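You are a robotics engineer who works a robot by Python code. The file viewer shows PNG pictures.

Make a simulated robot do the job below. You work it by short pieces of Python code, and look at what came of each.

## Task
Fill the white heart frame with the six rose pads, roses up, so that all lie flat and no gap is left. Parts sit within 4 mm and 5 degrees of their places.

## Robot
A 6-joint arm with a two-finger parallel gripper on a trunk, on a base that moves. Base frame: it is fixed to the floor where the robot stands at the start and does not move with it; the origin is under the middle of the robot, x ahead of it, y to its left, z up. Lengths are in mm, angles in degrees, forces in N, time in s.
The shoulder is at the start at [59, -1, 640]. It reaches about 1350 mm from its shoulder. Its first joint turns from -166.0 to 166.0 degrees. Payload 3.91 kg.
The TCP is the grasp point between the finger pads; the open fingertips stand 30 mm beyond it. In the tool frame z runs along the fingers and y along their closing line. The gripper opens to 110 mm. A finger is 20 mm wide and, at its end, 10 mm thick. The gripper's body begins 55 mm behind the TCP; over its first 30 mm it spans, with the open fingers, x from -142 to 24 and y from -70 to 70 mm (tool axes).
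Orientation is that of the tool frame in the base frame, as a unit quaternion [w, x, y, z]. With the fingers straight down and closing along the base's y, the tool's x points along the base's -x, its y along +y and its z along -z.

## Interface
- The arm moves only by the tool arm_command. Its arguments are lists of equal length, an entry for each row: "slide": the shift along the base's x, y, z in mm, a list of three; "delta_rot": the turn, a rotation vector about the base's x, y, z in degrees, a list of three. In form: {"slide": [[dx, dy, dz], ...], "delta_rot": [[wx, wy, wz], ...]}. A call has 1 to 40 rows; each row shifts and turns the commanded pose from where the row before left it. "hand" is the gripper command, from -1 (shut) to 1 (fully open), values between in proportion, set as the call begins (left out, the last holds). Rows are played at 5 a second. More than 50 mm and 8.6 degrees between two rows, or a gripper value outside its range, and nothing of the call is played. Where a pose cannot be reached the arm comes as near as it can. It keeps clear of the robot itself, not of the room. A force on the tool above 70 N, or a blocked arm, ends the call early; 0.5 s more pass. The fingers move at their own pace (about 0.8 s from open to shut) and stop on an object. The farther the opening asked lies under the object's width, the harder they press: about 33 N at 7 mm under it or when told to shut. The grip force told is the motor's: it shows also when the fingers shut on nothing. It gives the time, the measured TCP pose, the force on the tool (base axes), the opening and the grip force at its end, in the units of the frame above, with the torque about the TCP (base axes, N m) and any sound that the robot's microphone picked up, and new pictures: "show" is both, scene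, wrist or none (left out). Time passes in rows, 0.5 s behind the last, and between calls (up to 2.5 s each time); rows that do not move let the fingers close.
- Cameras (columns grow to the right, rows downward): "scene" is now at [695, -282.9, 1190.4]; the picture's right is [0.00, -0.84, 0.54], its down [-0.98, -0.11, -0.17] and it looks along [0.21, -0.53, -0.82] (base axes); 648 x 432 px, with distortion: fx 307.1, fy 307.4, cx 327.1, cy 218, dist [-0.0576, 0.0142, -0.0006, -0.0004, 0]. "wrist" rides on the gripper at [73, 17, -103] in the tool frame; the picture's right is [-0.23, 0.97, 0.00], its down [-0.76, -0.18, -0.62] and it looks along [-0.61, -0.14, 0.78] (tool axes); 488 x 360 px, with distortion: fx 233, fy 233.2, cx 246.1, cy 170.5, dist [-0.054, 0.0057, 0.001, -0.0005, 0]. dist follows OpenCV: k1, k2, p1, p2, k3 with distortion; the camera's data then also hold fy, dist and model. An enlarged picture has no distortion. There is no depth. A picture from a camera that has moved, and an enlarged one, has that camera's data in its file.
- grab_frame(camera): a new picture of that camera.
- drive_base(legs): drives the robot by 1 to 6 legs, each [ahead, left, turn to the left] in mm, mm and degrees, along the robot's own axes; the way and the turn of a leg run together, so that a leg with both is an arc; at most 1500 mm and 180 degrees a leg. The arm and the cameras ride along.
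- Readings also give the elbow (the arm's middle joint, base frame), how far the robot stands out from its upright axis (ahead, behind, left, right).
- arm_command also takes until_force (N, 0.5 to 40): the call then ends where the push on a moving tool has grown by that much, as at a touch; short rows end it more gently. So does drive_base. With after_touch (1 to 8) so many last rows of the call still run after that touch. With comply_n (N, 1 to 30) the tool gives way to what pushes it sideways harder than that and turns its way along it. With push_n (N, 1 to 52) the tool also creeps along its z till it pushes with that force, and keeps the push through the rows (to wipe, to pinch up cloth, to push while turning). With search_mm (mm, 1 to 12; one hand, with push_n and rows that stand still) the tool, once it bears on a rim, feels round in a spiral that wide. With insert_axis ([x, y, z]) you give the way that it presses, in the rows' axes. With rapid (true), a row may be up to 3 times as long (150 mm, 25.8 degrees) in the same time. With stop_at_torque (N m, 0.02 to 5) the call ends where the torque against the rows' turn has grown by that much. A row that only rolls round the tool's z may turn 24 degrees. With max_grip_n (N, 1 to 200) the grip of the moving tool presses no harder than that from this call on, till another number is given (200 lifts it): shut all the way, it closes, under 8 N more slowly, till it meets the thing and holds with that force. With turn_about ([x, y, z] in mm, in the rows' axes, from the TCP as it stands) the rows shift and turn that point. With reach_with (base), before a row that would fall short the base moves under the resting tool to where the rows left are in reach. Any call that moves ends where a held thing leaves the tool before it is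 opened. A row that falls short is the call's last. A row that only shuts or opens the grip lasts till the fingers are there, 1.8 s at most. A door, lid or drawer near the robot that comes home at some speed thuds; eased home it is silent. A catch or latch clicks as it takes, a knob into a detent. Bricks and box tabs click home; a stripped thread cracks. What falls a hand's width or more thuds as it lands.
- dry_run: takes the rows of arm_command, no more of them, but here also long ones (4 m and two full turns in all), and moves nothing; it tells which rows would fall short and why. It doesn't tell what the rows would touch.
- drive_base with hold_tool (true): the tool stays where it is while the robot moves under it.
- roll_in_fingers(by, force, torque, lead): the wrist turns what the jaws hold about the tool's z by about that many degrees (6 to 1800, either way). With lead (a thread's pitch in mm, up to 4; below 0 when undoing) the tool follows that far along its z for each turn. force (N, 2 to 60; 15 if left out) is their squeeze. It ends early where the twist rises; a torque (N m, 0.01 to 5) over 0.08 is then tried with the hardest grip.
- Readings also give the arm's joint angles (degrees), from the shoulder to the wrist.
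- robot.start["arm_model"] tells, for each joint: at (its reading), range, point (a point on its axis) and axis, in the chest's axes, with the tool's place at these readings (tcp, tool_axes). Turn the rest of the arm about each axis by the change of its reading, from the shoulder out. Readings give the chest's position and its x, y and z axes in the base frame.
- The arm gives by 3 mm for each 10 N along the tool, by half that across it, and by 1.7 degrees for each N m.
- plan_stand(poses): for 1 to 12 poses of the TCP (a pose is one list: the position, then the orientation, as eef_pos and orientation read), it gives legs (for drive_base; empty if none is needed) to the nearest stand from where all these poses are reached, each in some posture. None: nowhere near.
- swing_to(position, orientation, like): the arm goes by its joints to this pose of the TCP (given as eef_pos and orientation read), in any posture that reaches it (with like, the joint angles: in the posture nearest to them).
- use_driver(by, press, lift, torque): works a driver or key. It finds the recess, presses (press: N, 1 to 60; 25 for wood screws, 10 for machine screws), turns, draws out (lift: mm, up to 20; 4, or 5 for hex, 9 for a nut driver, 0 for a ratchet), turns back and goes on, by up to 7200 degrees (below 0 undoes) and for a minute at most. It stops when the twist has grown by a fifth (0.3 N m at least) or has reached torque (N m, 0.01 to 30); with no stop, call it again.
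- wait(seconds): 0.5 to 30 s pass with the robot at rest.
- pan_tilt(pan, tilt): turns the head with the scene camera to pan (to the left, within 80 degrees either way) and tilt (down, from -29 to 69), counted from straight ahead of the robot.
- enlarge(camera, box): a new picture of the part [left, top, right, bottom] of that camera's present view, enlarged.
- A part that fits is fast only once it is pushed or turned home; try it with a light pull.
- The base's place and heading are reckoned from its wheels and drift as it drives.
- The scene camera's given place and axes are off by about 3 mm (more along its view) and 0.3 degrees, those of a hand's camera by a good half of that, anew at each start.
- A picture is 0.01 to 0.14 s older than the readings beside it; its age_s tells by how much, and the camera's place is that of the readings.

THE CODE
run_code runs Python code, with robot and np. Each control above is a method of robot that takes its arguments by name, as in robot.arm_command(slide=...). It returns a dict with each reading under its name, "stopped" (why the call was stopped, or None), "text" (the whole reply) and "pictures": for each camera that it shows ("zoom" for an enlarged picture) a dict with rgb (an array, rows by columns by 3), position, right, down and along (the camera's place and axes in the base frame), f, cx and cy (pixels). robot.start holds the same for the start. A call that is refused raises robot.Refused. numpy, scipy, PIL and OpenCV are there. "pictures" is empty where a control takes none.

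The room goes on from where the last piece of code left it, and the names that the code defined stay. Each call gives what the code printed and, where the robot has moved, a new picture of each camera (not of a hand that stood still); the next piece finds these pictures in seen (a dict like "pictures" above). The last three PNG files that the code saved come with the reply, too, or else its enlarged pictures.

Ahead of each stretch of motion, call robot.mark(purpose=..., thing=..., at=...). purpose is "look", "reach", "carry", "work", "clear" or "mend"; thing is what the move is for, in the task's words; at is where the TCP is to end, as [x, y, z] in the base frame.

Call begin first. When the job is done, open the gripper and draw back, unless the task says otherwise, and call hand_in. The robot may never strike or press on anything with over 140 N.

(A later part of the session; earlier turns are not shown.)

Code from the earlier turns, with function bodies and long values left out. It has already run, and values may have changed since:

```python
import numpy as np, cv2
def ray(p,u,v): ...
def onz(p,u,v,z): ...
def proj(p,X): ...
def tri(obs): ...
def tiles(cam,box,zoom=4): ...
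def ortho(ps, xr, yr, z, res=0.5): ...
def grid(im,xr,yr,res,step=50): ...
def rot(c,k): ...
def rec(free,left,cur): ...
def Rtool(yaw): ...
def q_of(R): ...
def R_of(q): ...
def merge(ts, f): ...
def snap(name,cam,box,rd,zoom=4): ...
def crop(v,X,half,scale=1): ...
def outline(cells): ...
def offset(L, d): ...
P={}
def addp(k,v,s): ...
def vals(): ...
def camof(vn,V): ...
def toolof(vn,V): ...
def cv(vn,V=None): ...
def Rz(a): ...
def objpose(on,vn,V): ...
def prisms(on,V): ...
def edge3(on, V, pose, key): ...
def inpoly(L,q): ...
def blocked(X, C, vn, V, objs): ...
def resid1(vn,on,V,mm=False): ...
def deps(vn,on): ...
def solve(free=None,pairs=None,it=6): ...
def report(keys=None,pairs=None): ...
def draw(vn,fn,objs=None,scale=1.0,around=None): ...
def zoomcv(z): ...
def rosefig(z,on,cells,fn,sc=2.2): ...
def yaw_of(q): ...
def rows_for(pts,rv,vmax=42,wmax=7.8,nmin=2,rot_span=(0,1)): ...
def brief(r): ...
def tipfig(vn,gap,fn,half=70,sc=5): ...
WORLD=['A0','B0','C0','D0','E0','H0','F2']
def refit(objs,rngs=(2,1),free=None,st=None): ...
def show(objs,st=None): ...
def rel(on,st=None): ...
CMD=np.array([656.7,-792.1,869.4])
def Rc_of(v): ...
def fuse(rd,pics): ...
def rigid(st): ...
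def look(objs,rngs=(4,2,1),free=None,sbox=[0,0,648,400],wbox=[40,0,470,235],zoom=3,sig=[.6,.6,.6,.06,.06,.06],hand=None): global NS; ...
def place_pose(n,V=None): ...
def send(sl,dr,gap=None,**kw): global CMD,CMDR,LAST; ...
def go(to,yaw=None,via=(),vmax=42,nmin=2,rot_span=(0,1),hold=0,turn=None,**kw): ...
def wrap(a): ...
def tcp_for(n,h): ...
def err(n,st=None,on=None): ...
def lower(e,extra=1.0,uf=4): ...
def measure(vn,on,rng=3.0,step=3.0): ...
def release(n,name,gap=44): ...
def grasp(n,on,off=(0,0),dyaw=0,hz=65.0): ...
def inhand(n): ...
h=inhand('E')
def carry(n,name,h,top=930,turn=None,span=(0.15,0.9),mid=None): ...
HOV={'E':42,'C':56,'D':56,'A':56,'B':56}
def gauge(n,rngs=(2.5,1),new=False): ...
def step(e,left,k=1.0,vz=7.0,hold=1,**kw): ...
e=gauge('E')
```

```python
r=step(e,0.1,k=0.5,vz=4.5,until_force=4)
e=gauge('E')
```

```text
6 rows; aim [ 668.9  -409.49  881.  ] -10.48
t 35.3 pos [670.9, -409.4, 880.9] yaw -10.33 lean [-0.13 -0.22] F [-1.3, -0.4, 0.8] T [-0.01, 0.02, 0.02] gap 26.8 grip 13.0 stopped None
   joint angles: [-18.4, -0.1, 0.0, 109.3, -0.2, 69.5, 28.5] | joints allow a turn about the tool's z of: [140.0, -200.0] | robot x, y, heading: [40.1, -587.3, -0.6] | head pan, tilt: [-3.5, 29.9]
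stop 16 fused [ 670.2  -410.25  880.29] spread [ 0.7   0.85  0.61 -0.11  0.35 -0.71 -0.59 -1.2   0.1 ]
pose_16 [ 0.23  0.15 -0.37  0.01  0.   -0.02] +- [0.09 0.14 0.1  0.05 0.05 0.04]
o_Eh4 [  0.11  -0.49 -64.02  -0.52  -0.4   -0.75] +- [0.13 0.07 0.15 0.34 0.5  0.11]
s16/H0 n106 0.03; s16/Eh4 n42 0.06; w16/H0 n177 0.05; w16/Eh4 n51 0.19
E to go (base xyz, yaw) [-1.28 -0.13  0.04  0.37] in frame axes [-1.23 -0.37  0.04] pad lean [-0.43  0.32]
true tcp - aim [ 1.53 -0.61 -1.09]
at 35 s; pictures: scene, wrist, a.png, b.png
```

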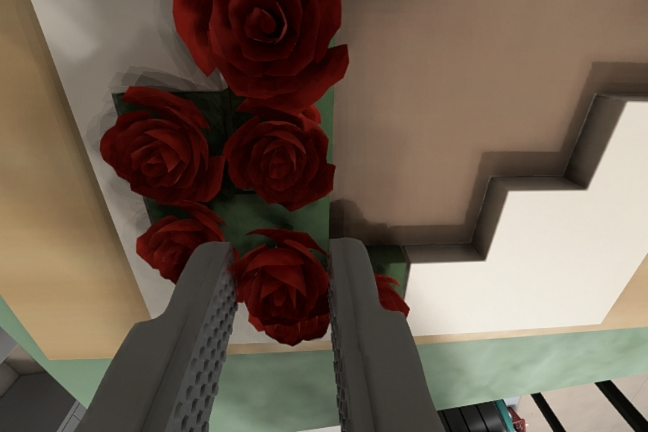

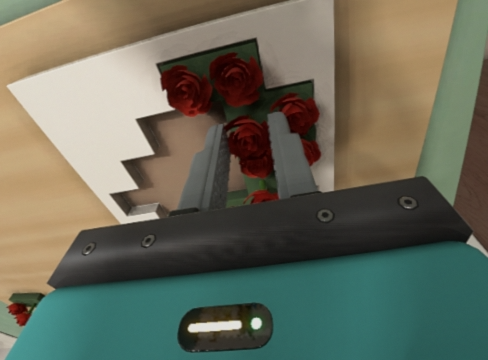

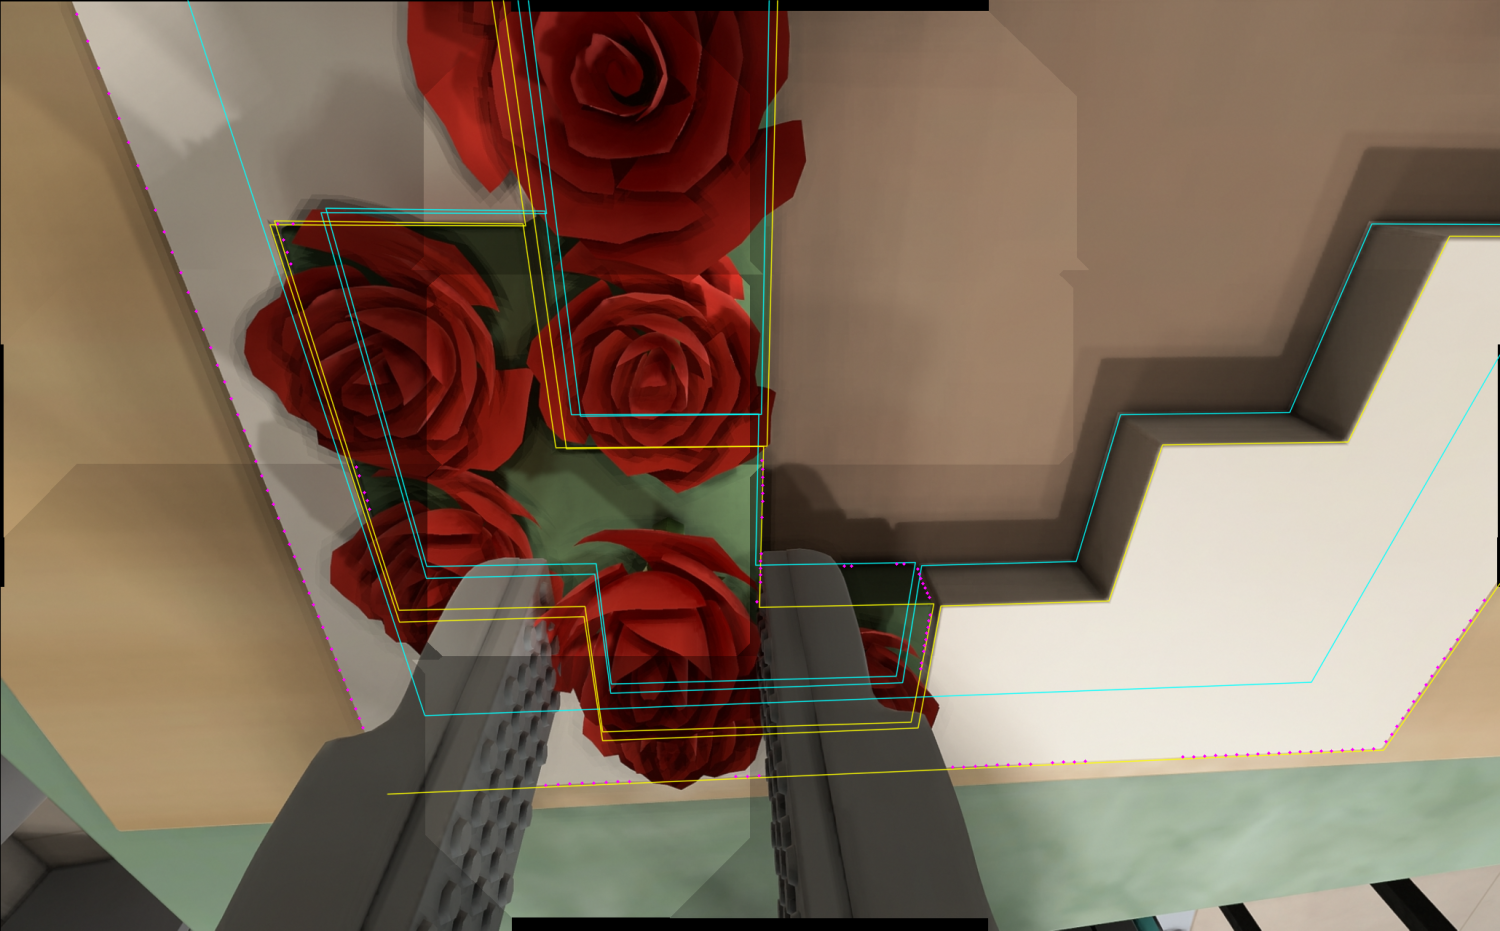

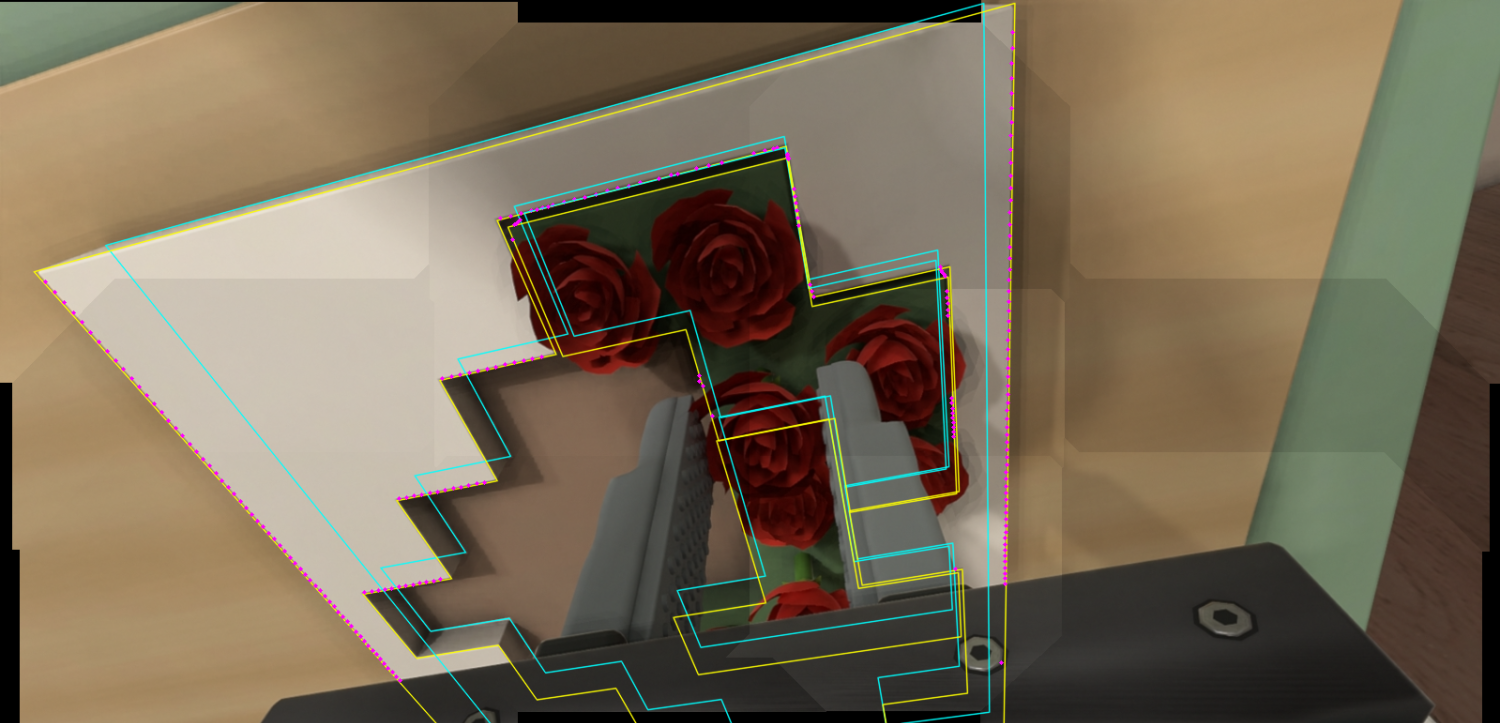

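```python
r=send([[-0.9,-0.1,0.2],[0,0,0]],[[0,0,0]]*2)
def gauge2(n,on):  # frame only; the pad's pose in the hand is known
    st=look(['H0'],rngs=(2.5,1),hand=on,wbox=[0,0,488,235]);e=err(n,on=on);print('true tcp - aim',toolof('s'+st,vals())[0]-CMD)
    show(['H0',on]+[o for o in WORLD if o[1]=='1']);return e
e=gauge2('E','Eh2')
```

```text
2 rows; aim [ 668.   -409.59  881.2 ] -10.48
t 35.9 pos [670.1, -409.2, 880.3] yaw -10.33 lean [-0.24 -0.09] F [-0.2, -0.4, 0.2] T [-0.03, -0.04, 0.03] gap 26.8 grip 12.6 stopped None
   joint angles: [-18.5, -0.1, 0.0, 109.4, -0.3, 69.4, 28.7] | joints allow a turn about the tool's z of: [140.0, -200.0] | robot x, y, heading: [40.1, -587.3, -0.6] | head pan, tilt: [-3.5, 29.9]
stop 17 fused [ 669.26 -409.07  880.26] spread [ 0.84 -0.13  0.04 -0.02 -0.27 -0.68 -0.82  0.4   0.64]
pose_17 [ 0.35 -0.27 -0.35  0.02  0.01 -0.03] +- [0.09 0.14 0.11 0.05 0.05 0.04]
s17/H0 n105 0.04; w17/H0 n178 0.05
E to go (base xyz, yaw) [-0.29 -0.9   0.24 -0.04] in frame axes [-0.12 -0.94  0.24] pad lean [-0.17  0.11]
true tcp - aim [ 1.6   0.25 -1.29]
at 36 s; pictures: scene, wrist, a.png, b.png
```

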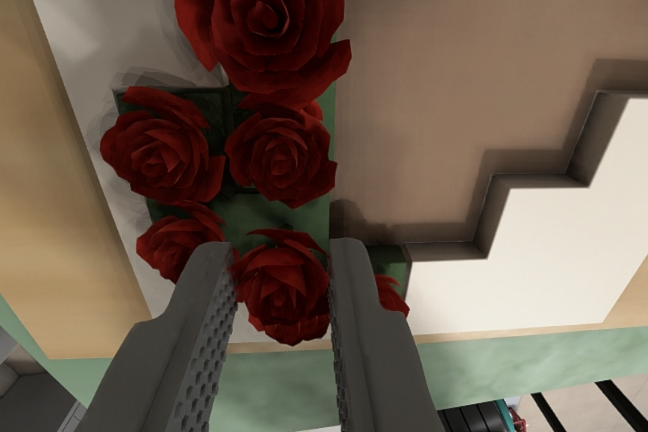

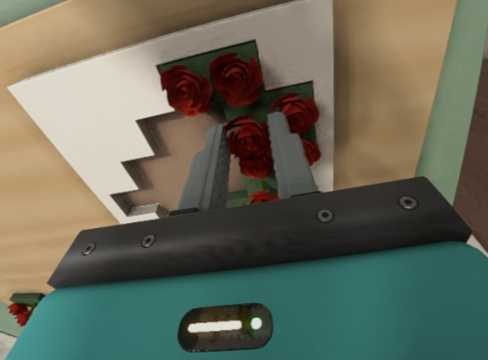

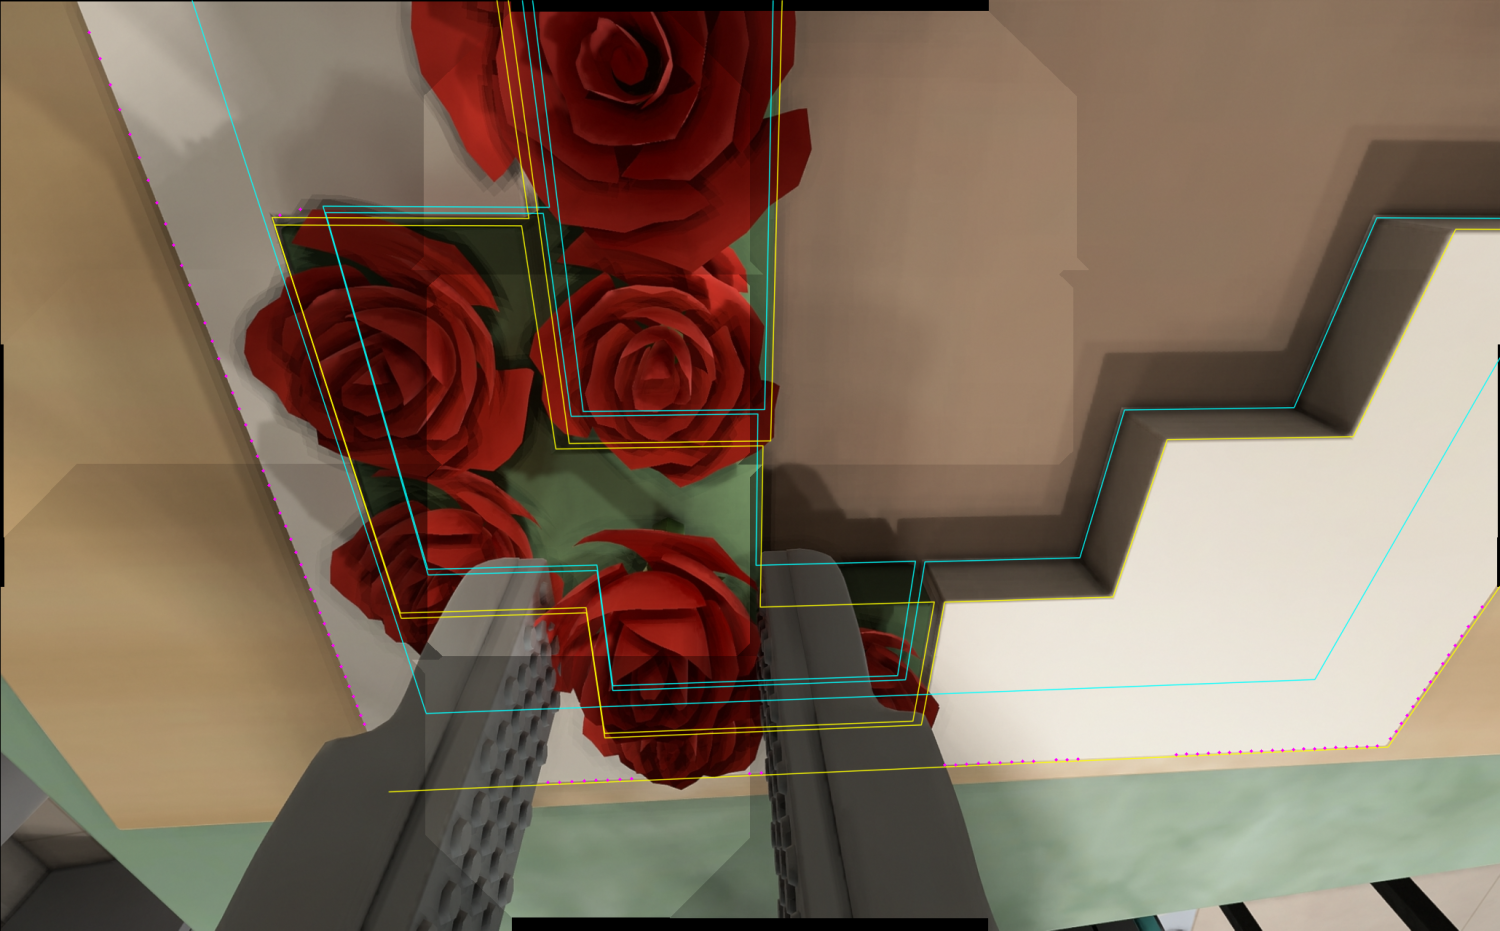

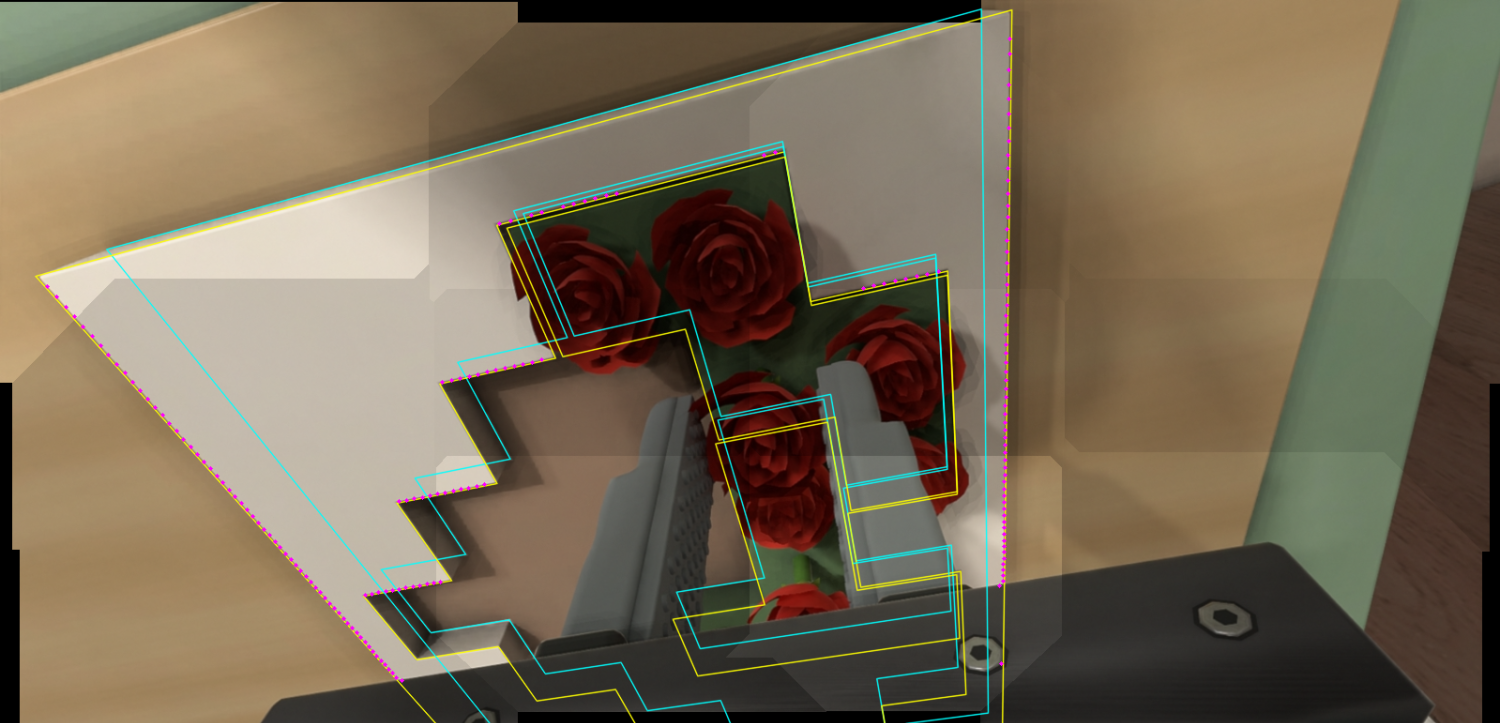

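```python
e=release('E','W-shaped rose pad')
def reach(on,name,off=(0,0),dyaw=0,turn=None,top=938):
    V=vals();t,R=objpose(on,'s0',V);g=t+R@np.array([off[0],off[1],0]);hov=g+[0,0,96];ty=wrap(V['o_'+on][2]+dyaw)
    robot.mark(purpose='reach',thing=name,at=(g+[0,0,65]).tolist())
    d=(hov-CMD)[:2];u=d/np.linalg.norm(d)
    via=[[CMD[0],CMD[1],top-18],[CMD[0],CMD[1],top],[*(CMD[:2]+u*50),top],[*(hov[:2]-u*50),top-5]]
    go(hov,yaw=ty,via=via,rot_span=(0.25,0.95),hold=1)
    look([on],rngs=(3,2,1),free=['o_'+on]);print('pad in tool',rel(on));show([o for o in WORLD if o[1]=='0'])
reach('D0','Z-shaped rose pad',off=(-16,0))
```

```text
1 rows; aim [ 668.   -409.59  881.2 ] -10.48
t 36.5 pos [669.9, -410.5, 879.9] yaw -10.33 lean [-0.12 -0.1 ] F [0.3, 0.5, -0.1] T [0.0, 0.01, -0.02] gap 43.5 grip 0.1 stopped None
   mean force: [0.13, -0.14, 0.27] | joint angles: [-18.5, -0.1, 0.0, 109.4, -0.3, 69.5, 28.6] | joints allow a turn about the tool's z of: [140.0, -200.0] | robot x, y, heading: [40.1, -587.3, -0.6] | head pan, tilt: [-3.5, 29.9]
stop 18 fused [ 669.41 -410.12  880.49] spread [ 0.49 -0.38 -0.59 -0.11  0.06 -0.76 -0.38  0.32  1.35]
pose_18 [ 0.22 -0.24 -0.41  0.06 -0.02 -0.05] +- [0.08 0.08 0.08 0.04 0.05 0.04]
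o_E1 [ 669.86 -410.13  -11.17] +- [0.13 0.08 0.1 ]
s18/H0 n102 0.03; s18/F1 n18 0.05; s18/E1 n22 0.13; w18/H0 n159 0.08; w18/F1 n48 0.07; w18/E1 n36 0.21
E to go (base xyz, yaw) [-0.6  -0.31 -0.    0.35] in frame axes [-0.53 -0.42  0.  ] pad lean [0. 0.]
23 rows; aim [ 866.27 -915.68  903.11] -15.59
t 42.1 pos [865.8, -914.5, 902.5] yaw -15.74 lean [-0.23  0.03] F [-0.3, 0.2, -0.2] T [-0.02, 0.01, 0.0] gap 43.5 grip 0.1 stopped None
   joint angles: [23.2, 21.8, 0.0, 78.1, 0.5, 78.6, -7.8] | joints allow a turn about the tool's z of: [180.0, -160.0] | robot x, y, heading: [40.1, -587.3, -0.6] | head pan, tilt: [-3.5, 29.9]
stop 19 fused [ 866.65 -915.71  902.48] spread [-0.85  1.21  0.02  0.14 -0.36 -0.42  0.71 -0.85  0.4 ]
pose_19 [ 0.17 -0.37 -0.84 -0.01 -0.   -0.  ] +- [0.18 0.15 0.13 0.06 0.06 0.06]
o_D0 [ 881.67 -919.95  -15.56] +- [0.14 0.12 0.1 ]
s19/D0 n85 0.17; w19/D0 n98 0.18
pad in tool [ 14.95   0.22 -94.58   0.01   0.23   0.28]
at 42 s; pictures: scene, wrist, a.png, b.png
```

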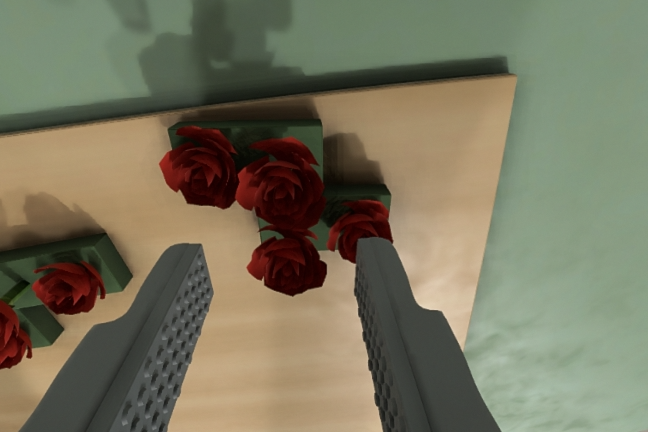

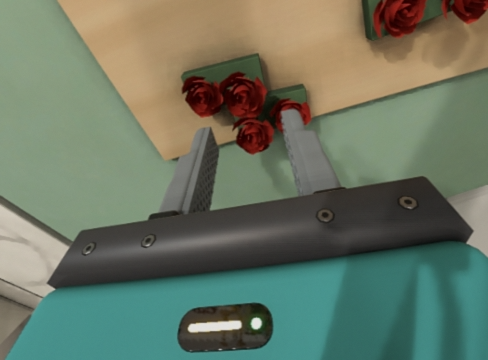

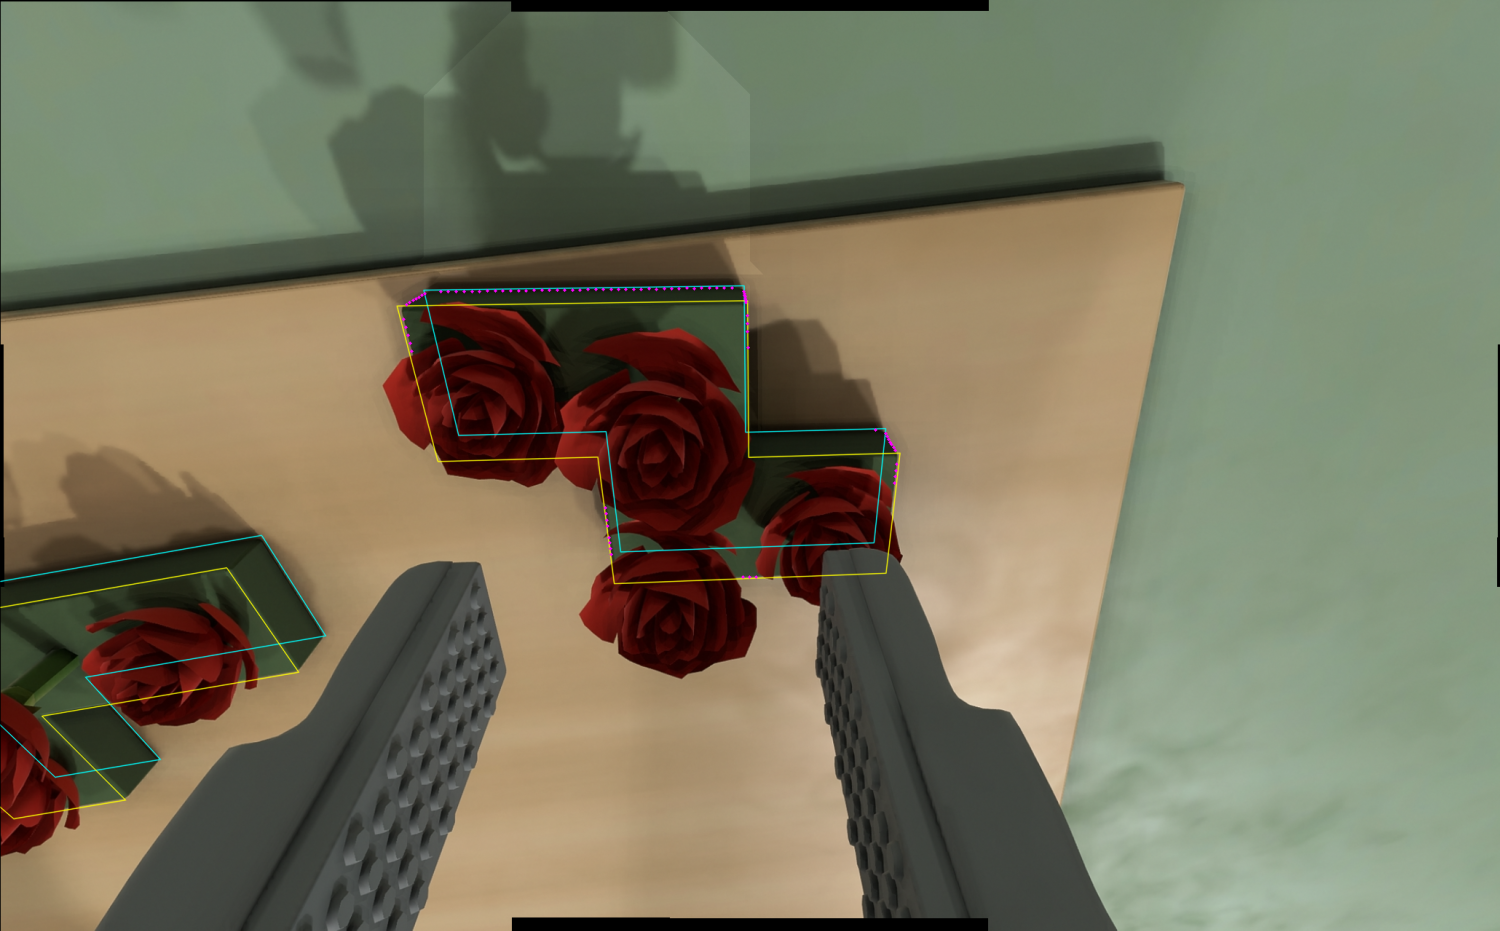

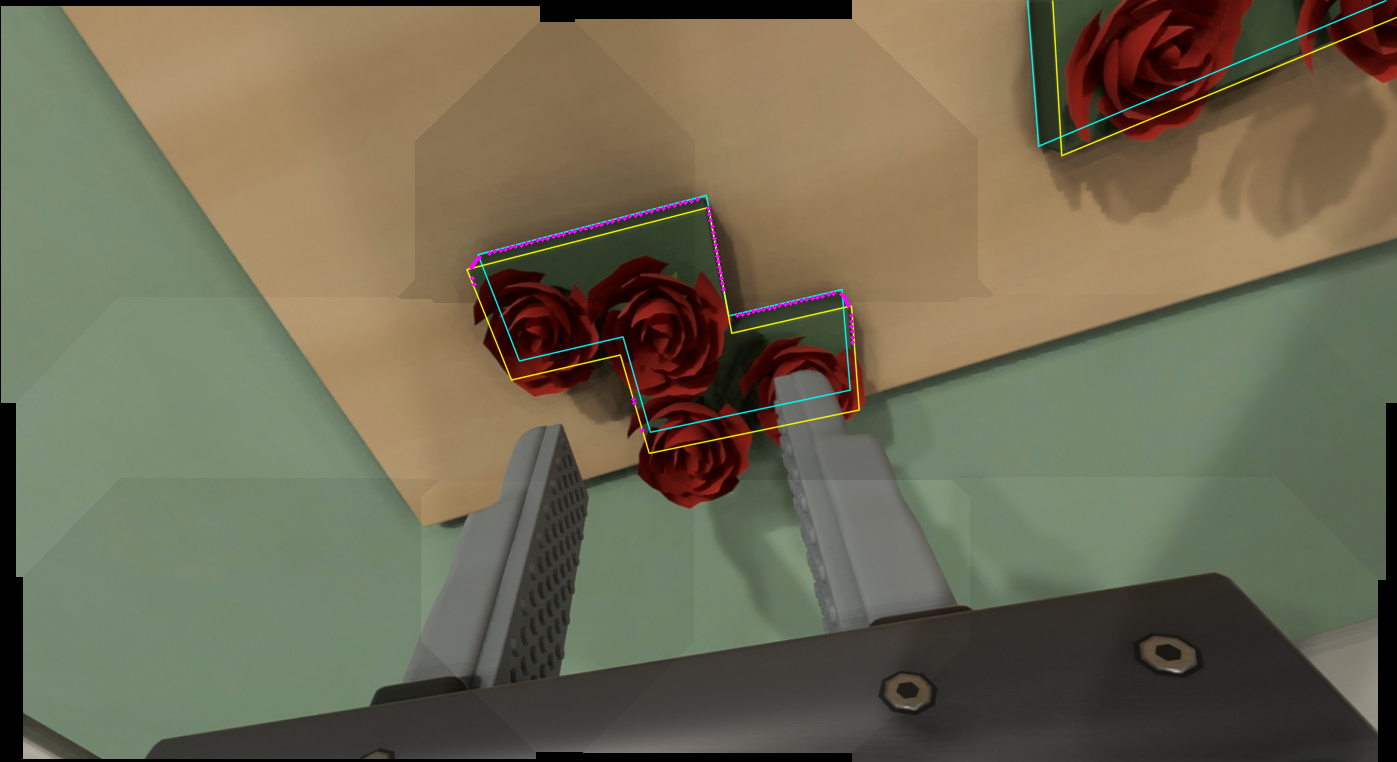

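```python
import time;t0=time.time()
P['pose_19'][2][:]=[1,1,1.5,.08,.08,.08]
solve(it=3);report(keys=['zb','tilt','gp','gf','hp','hf','hfl','rb','cam_wrist','cam_scene','o_H0','o_D0','o_F1','o_E1','pose_19'],pairs=[(n+'19','D0') for n in 'sw']);print(time.time()-t0,rel('D0'))
err('F',on='F1');err('E',on='E1')
h=grasp('D','D0',off=(-16,0),hz=65.3)
if h is not None: h=inhand('D');show(['Dh'])
```

```text
zb [807.35] +- [0.31]
tilt [ 0.02 -0.02] +- [0.04 0.07]
gp [0.46] +- [0.02]
gf [0.58] +- [0.04]
hp [13.19] +- [0.1]
hf [21.83] +- [0.25]
hfl [8.16] +- [0.24]
rb [1.27] +- [0.1]
cam_wrist [-0.81 -1.3   0.68  0.13  0.04  0.01] +- [0.2  0.2  0.21 0.05 0.07 0.05]
cam_scene [ 2.18 -4.21 -3.51  0.11  0.16 -0.23] +- [0.2  0.21 0.24 0.05 0.07 0.05]
o_H0 [ 737.77 -390.86  -10.77] +- [0.31 0.31 0.05]
o_D0 [ 881.64 -919.82  -15.56] +- [0.44 0.38 0.11]
o_F1 [ 731.74 -422.64  -10.79] +- [0.3  0.28 0.09]
o_E1 [ 669.38 -409.96  -10.96] +- [0.33 0.29 0.12]
pose_19 [ 0.14 -0.25 -0.59 -0.01 -0.    0.  ] +- [0.37 0.33 0.38 0.08 0.08 0.08]
s19/D0 n85 0.09; w19/D0 n98 0.12
19.147866010665894 [ 14.95   0.23 -94.69  -0.04   0.23   0.28]
F to go (base xyz, yaw) [0.05 0.33 0.   0.02] in frame axes [-0.02  0.34  0.  ] pad lean [ 0. -0.]
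E to go (base xyz, yaw) [-0.47 -0.38 -0.    0.19] in frame axes [-0.39 -0.46  0.  ] pad lean [ 0. -0.]
5 rows; aim [ 865.96 -915.39  872.56] -15.56
t 43.9 pos [866.9, -915.7, 871.6] yaw -15.74 lean [-0.34  0.05] F [-0.1, -1.1, 0.9] T [-0.05, 0.01, 0.01] gap 43.6 grip 0.5 stopped None
   joint angles: [23.1, 22.2, 0.0, 80.7, 0.4, 75.5, -7.8] | joints allow a turn about the tool's z of: [180.0, -160.0] | robot x, y, heading: [40.1, -587.3, -0.6] | head pan, tilt: [-3.5, 29.9]
stop 20 fused [ 866.78 -915.38  871.51] spread [ 0.12 -0.32  0.09  0.36 -0.09 -0.04 -0.48  0.42 -0.05]
pose_20 [ 0.03 -0.44  0.   -0.01 -0.    0.  ] +- [0.08 0.07 0.1  0.06 0.06 0.05]
s20/D0 n86 0.08; w20/D0 n99 0.12
pad in tool [ 15.     0.11 -64.34  -0.06   0.3    0.28]
1 rows; aim [ 865.96 -915.39  872.56] -15.56
t 45.8 pos [867.4, -916.1, 871.1] yaw -15.74 lean [-0.26 -0.2 ] F [0.4, 0.0, 0.6] T [0.05, -0.02, 0.0] gap 22.4 grip 13.0 stopped None
   mean force: [-0.11, 0.11, 0.55] | joint angles: [23.2, 22.3, 0.0, 80.6, 0.7, 75.6, -7.9] | joints allow a turn about the tool's z of: [180.0, -160.0] | robot x, y, heading: [40.1, -587.3, -0.6] | head pan, tilt: [-3.5, 29.9]
stop 21 fused [ 867.16 -916.43  871.46] spread [ 0.24  0.33 -0.36  0.13  0.41 -0.43 -0.37 -0.74  0.79]
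pose_21 [ 0.  0.  0.  0.  0. -0.] +- [0.6  0.6  0.6  0.06 0.06 0.06]
o_Dh [ 15.24  -0.31 -63.66  -0.02   0.4    0.29] +- [0.07 0.05 0.2  0.39 0.5  0.08]
s21/Dh n76 0.07; w21/Dh n100 0.12
at 46 s; pictures: scene, wrist, a.png, b.png
```

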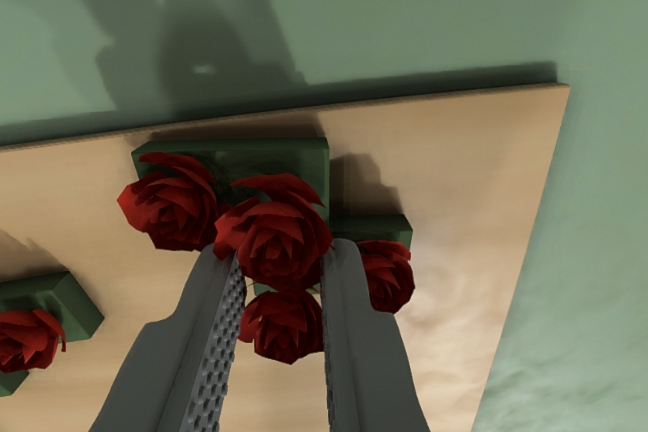

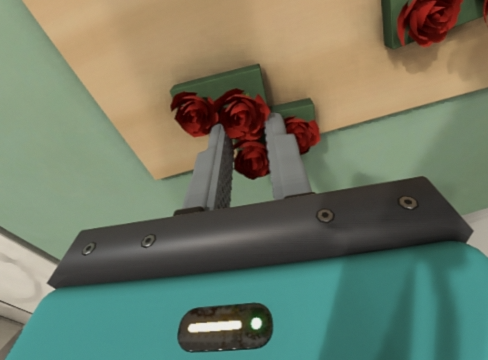

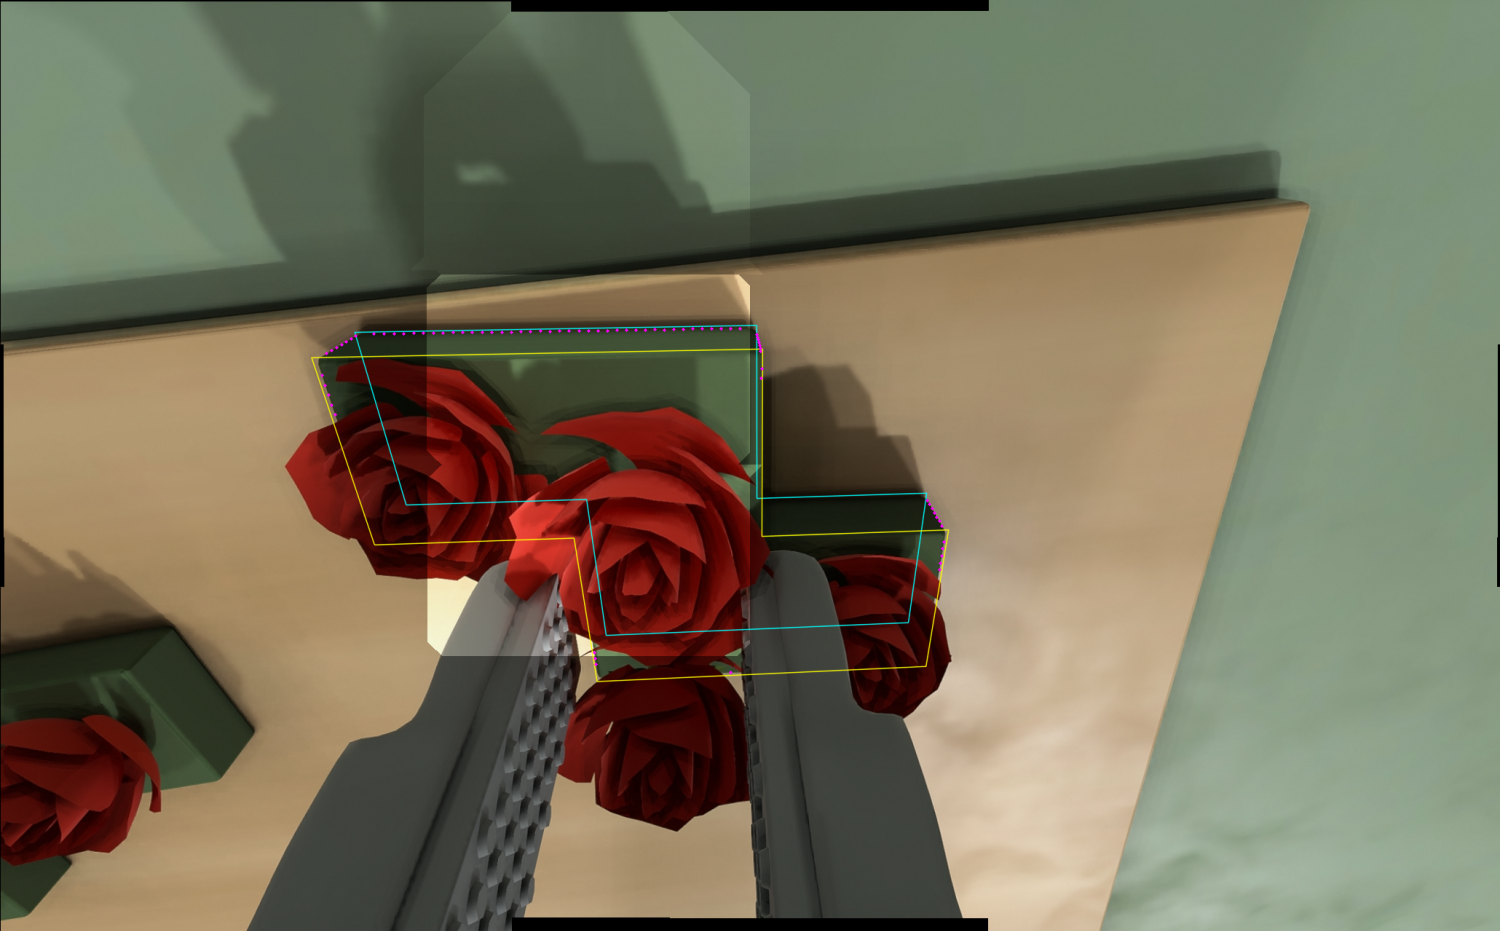

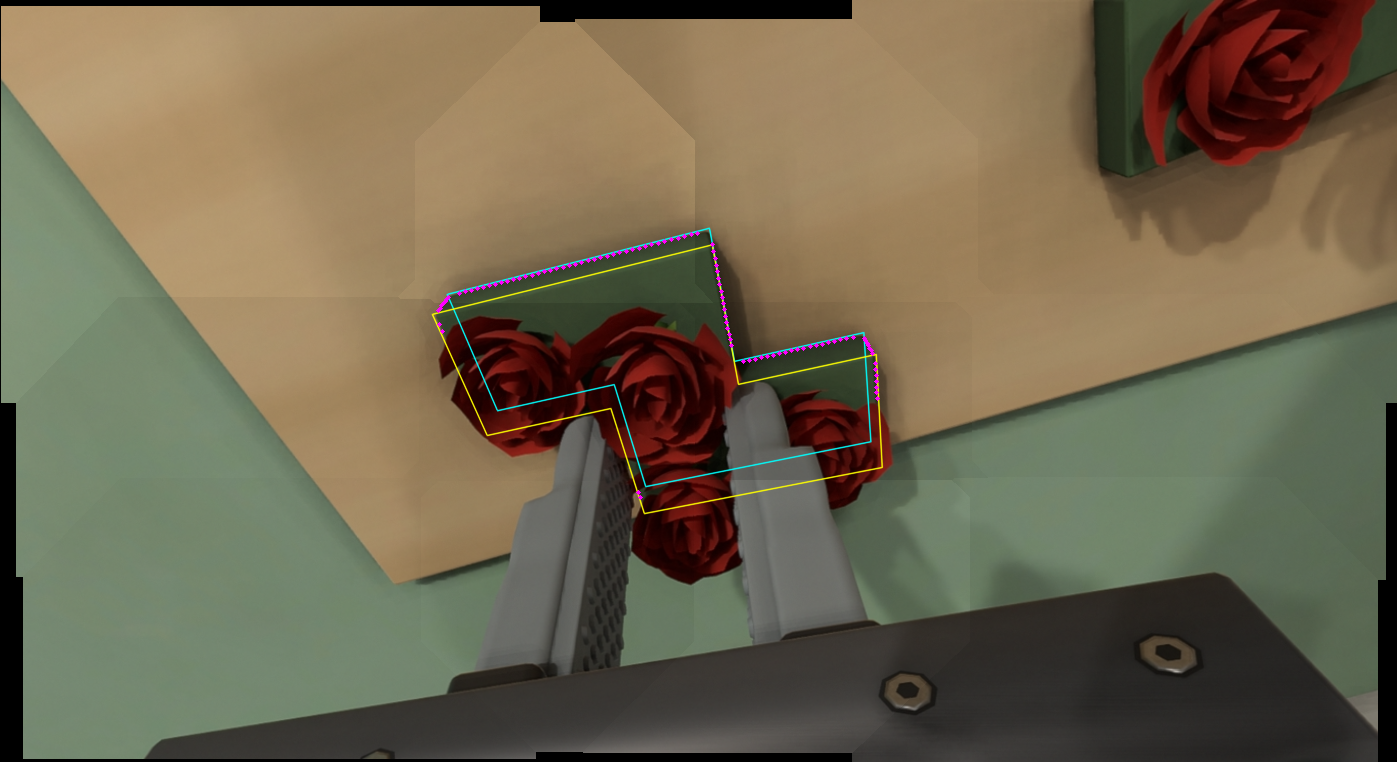

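```python
HOV['D']=42
r=carry('D','Z-shaped rose pad',h,top=950)
e=gauge('D')
```

```text
place [ 767.81 -493.91  879.22] -11.05714750668983
20 rows; aim [ 767.81 -493.91  921.22] -11.06
t 50.0 pos [770.1, -492.1, 921.4] yaw -11.02 lean [-0.13 -0.1 ] F [-0.4, -1.3, -1.0] T [0.01, 0.0, -0.01] gap 22.2 grip 12.6 stopped None
   mean force: [0.13, -0.15, -0.22] | joint angles: [-8.8, 6.3, 0.0, 97.5, -0.2, 74.9, 19.6] | joints allow a turn about the tool's z of: [150.0, -190.0] | robot x, y, heading: [40.1, -587.3, -0.6] | head pan, tilt: [-3.5, 29.9]
stop 22 fused [ 769.39 -493.18  921.16] spread [ 0.71  1.08  0.24 -0.16 -0.38 -0.67 -0.55 -0.7   0.43]
pose_22 [-0.06 -0.51 -0.36  0.01 -0.04 -0.04] +- [0.09 0.12 0.09 0.04 0.04 0.03]
o_Dh1 [ 15.29  -0.36 -63.66  -0.3    0.25   0.21] +- [0.07 0.04 0.15 0.27 0.39 0.07]
s22/H0 n228 0.07; s22/Dh1 n110 0.02; w22/H0 n177 0.17; w22/Dh1 n92 0.10
D to go (base xyz, yaw) [ -1.76  -0.28 -41.62   0.18] in frame axes [ -1.68  -0.63 -41.62] pad lean [0.12 0.16]
true tcp - aim [ 1.52  0.22 -0.41]
at 50 s; pictures: scene, wrist, a.png, b.png
```

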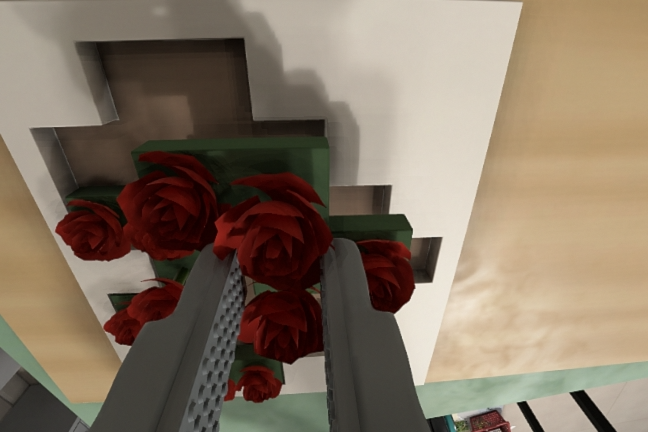

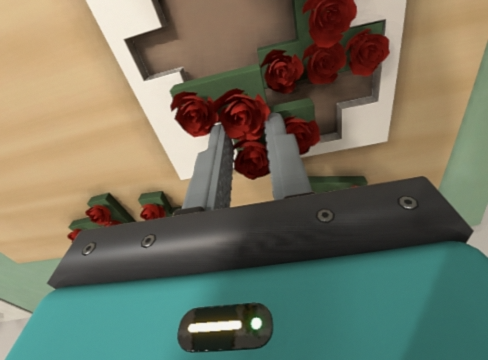

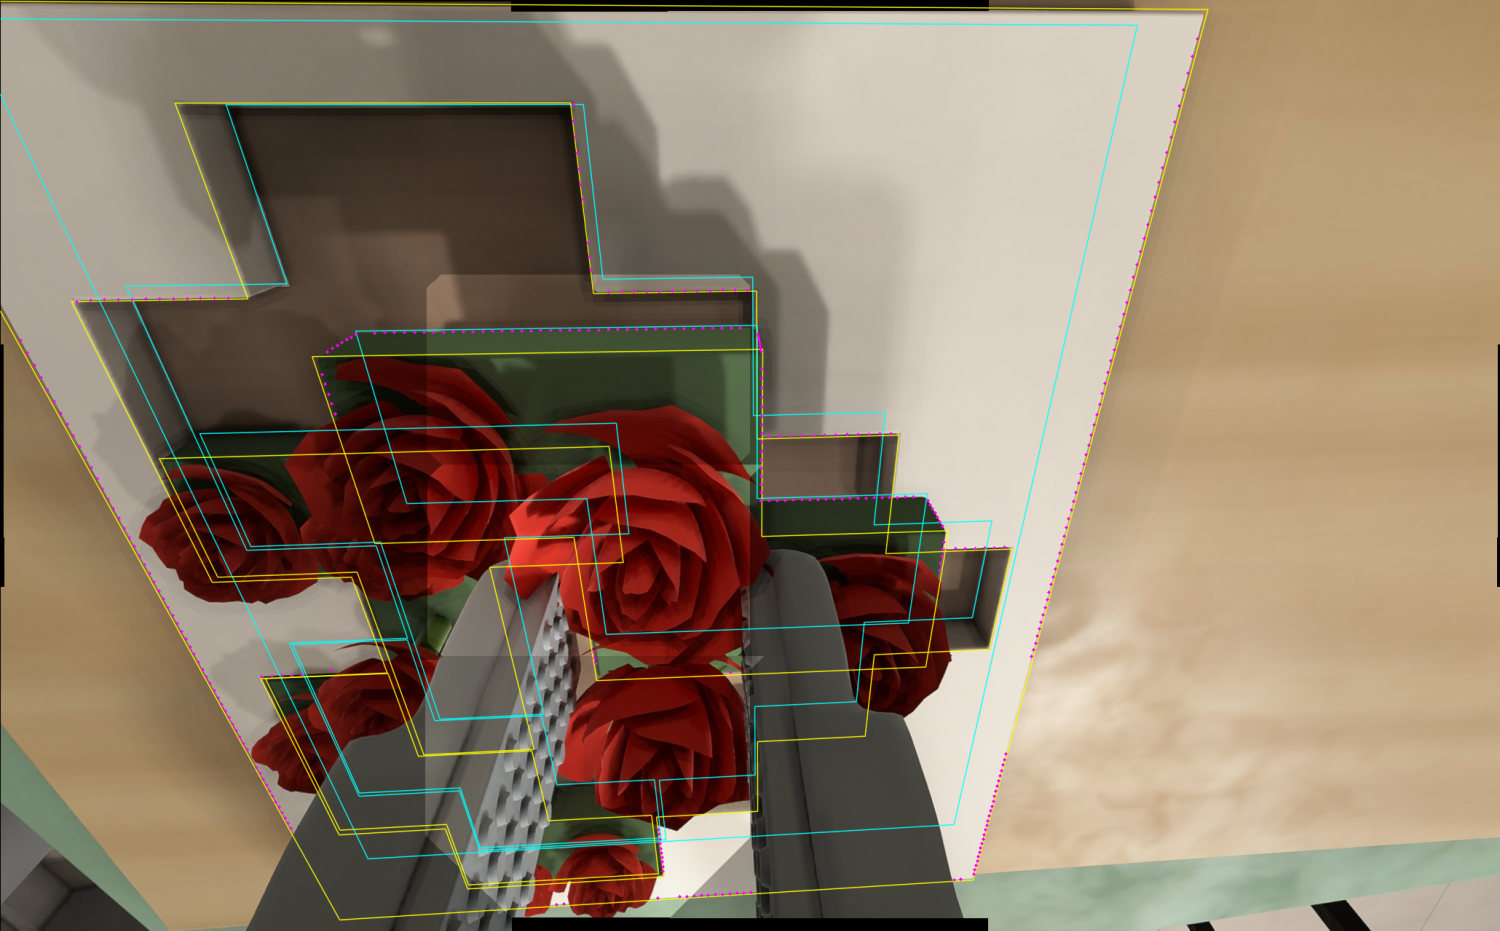

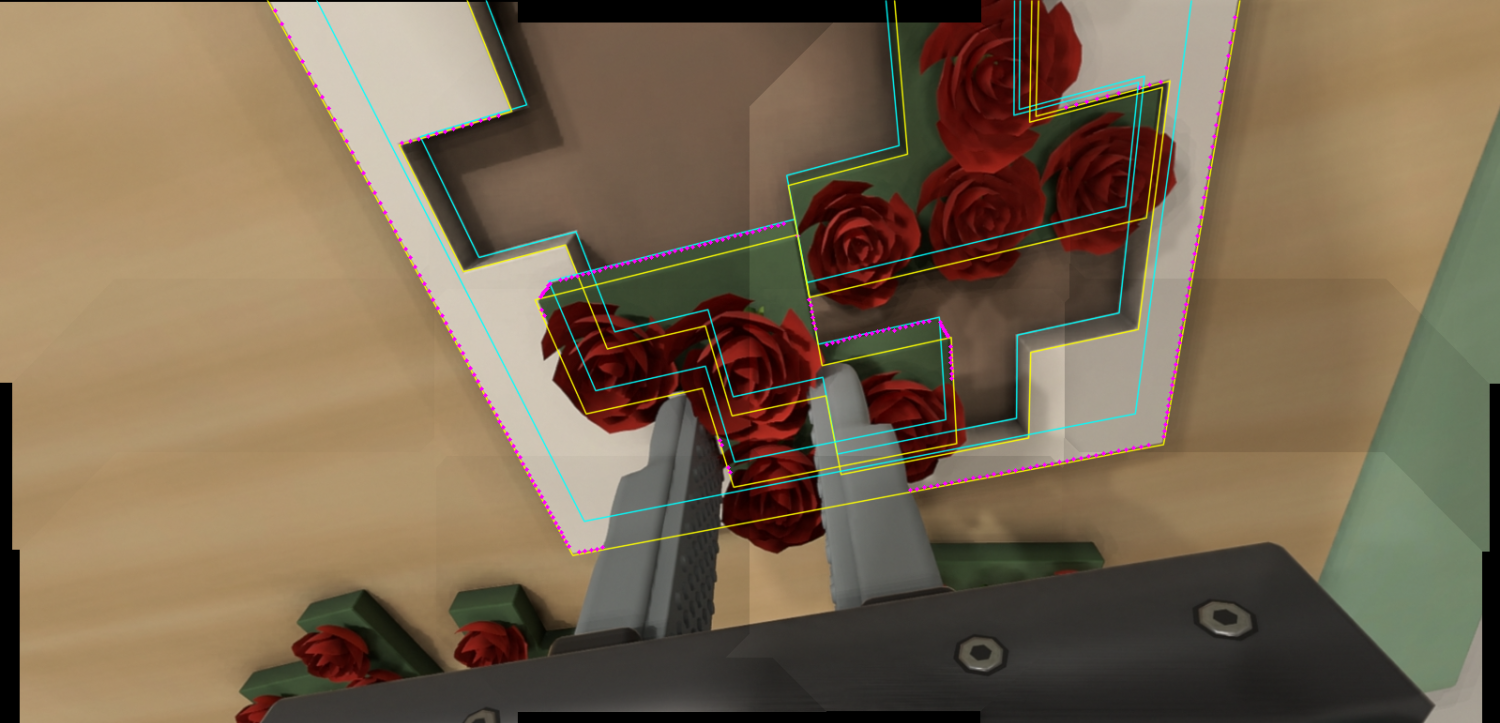

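```python
addp('o_F1b',P['o_F1'][0],[3,3,3])
for rng in (1.5,1):
    for n in 'sw': measure(n+'22','F1b',rng,2.5)
    solve(free=['o_F1b'],pairs=[(n+'22','F1b') for n in 'sw'])
solve(free=['rim','gf','hf','cam_wrist','cam_scene','o_H0','o_F1b','o_Dh1']+[k for k in P if k.startswith('pose_')],it=2)
report(keys=['rim','gf','hf','cam_wrist','cam_scene','o_H0','o_Dh1'],pairs=[(n+'22',o) for n in 'sw' for o in ('H0','Dh1','F1b')])
err('F',on='F1b');e=err('D',on='Dh1')
r=step(e,16,k=0.9,vz=10,hold=2)
e=gauge2('D','Dh1')
```

```text
rim [ 125.98 -125.79   30.04 -189.85] +- [0.16 0.11 0.08 0.12]
gf [0.58] +- [0.03]
hf [21.8] +- [0.1]
cam_wrist [-0.77 -1.27  0.66  0.14  0.04  0.02] +- [0.09 0.08 0.07 0.03 0.03 0.02]
cam_scene [ 2.18 -4.2  -3.52  0.11  0.15 -0.23] +- [0.06 0.06 0.05 0.03 0.03 0.02]
o_H0 [ 737.78 -390.84  -10.76] +- [0.06 0.07 0.02]
o_Dh1 [ 15.29  -0.37 -63.66  -0.31   0.23   0.2 ] +- [0.07 0.05 0.15 0.27 0.39 0.07]
s22/H0 n228 0.03; s22/Dh1 n110 0.02; s22/F1b n16 0.08; w22/H0 n177 0.10; w22/Dh1 n92 0.08; w22/F1b n66 0.05
F to go (base xyz, yaw) [ 0.03  0.35  0.   -0.01] in frame axes [-0.04  0.35  0.  ] pad lean [ 0. -0.]
D to go (base xyz, yaw) [ -1.75  -0.28 -41.57   0.18] in frame axes [ -1.68  -0.62 -41.57] pad lean [0.11 0.19]
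6 rows; aim [ 766.23 -494.16  895.64] -10.90
t 51.8 pos [766.6, -492.8, 896.8] yaw -11.02 lean [-0.13 -0.1 ] F [0.4, 0.1, 0.3] T [-0.05, 0.0, 0.0] gap 22.2 grip 12.3 stopped None
   mean force: [-0.02, 0.03, -0.34] | joint angles: [-8.8, 6.4, 0.0, 99.9, -0.2, 72.3, 19.6] | joints allow a turn about the tool's z of: [150.0, -190.0] | robot x, y, heading: [40.1, -587.3, -0.6] | head pan, tilt: [-3.5, 29.9]
stop 23 fused [ 765.79 -493.48  896.96] spread [ 0.81  0.68 -0.16  0.14 -0.36 -1.18 -0.95 -0.32  1.34]
pose_23 [ 0.26 -0.38 -0.82 -0.02 -0.03 -0.01] +- [0.08 0.11 0.08 0.04 0.05 0.03]
s23/H0 n151 0.04; w23/H0 n192 0.08
D to go (base xyz, yaw) [  1.54  -0.06 -16.96   0.17] in frame axes [  1.52   0.22 -16.96] pad lean [0.1  0.19]
true tcp - aim [-0.17  0.3   0.49]
at 52 s; pictures: scene, wrist, a.png, b.png
```

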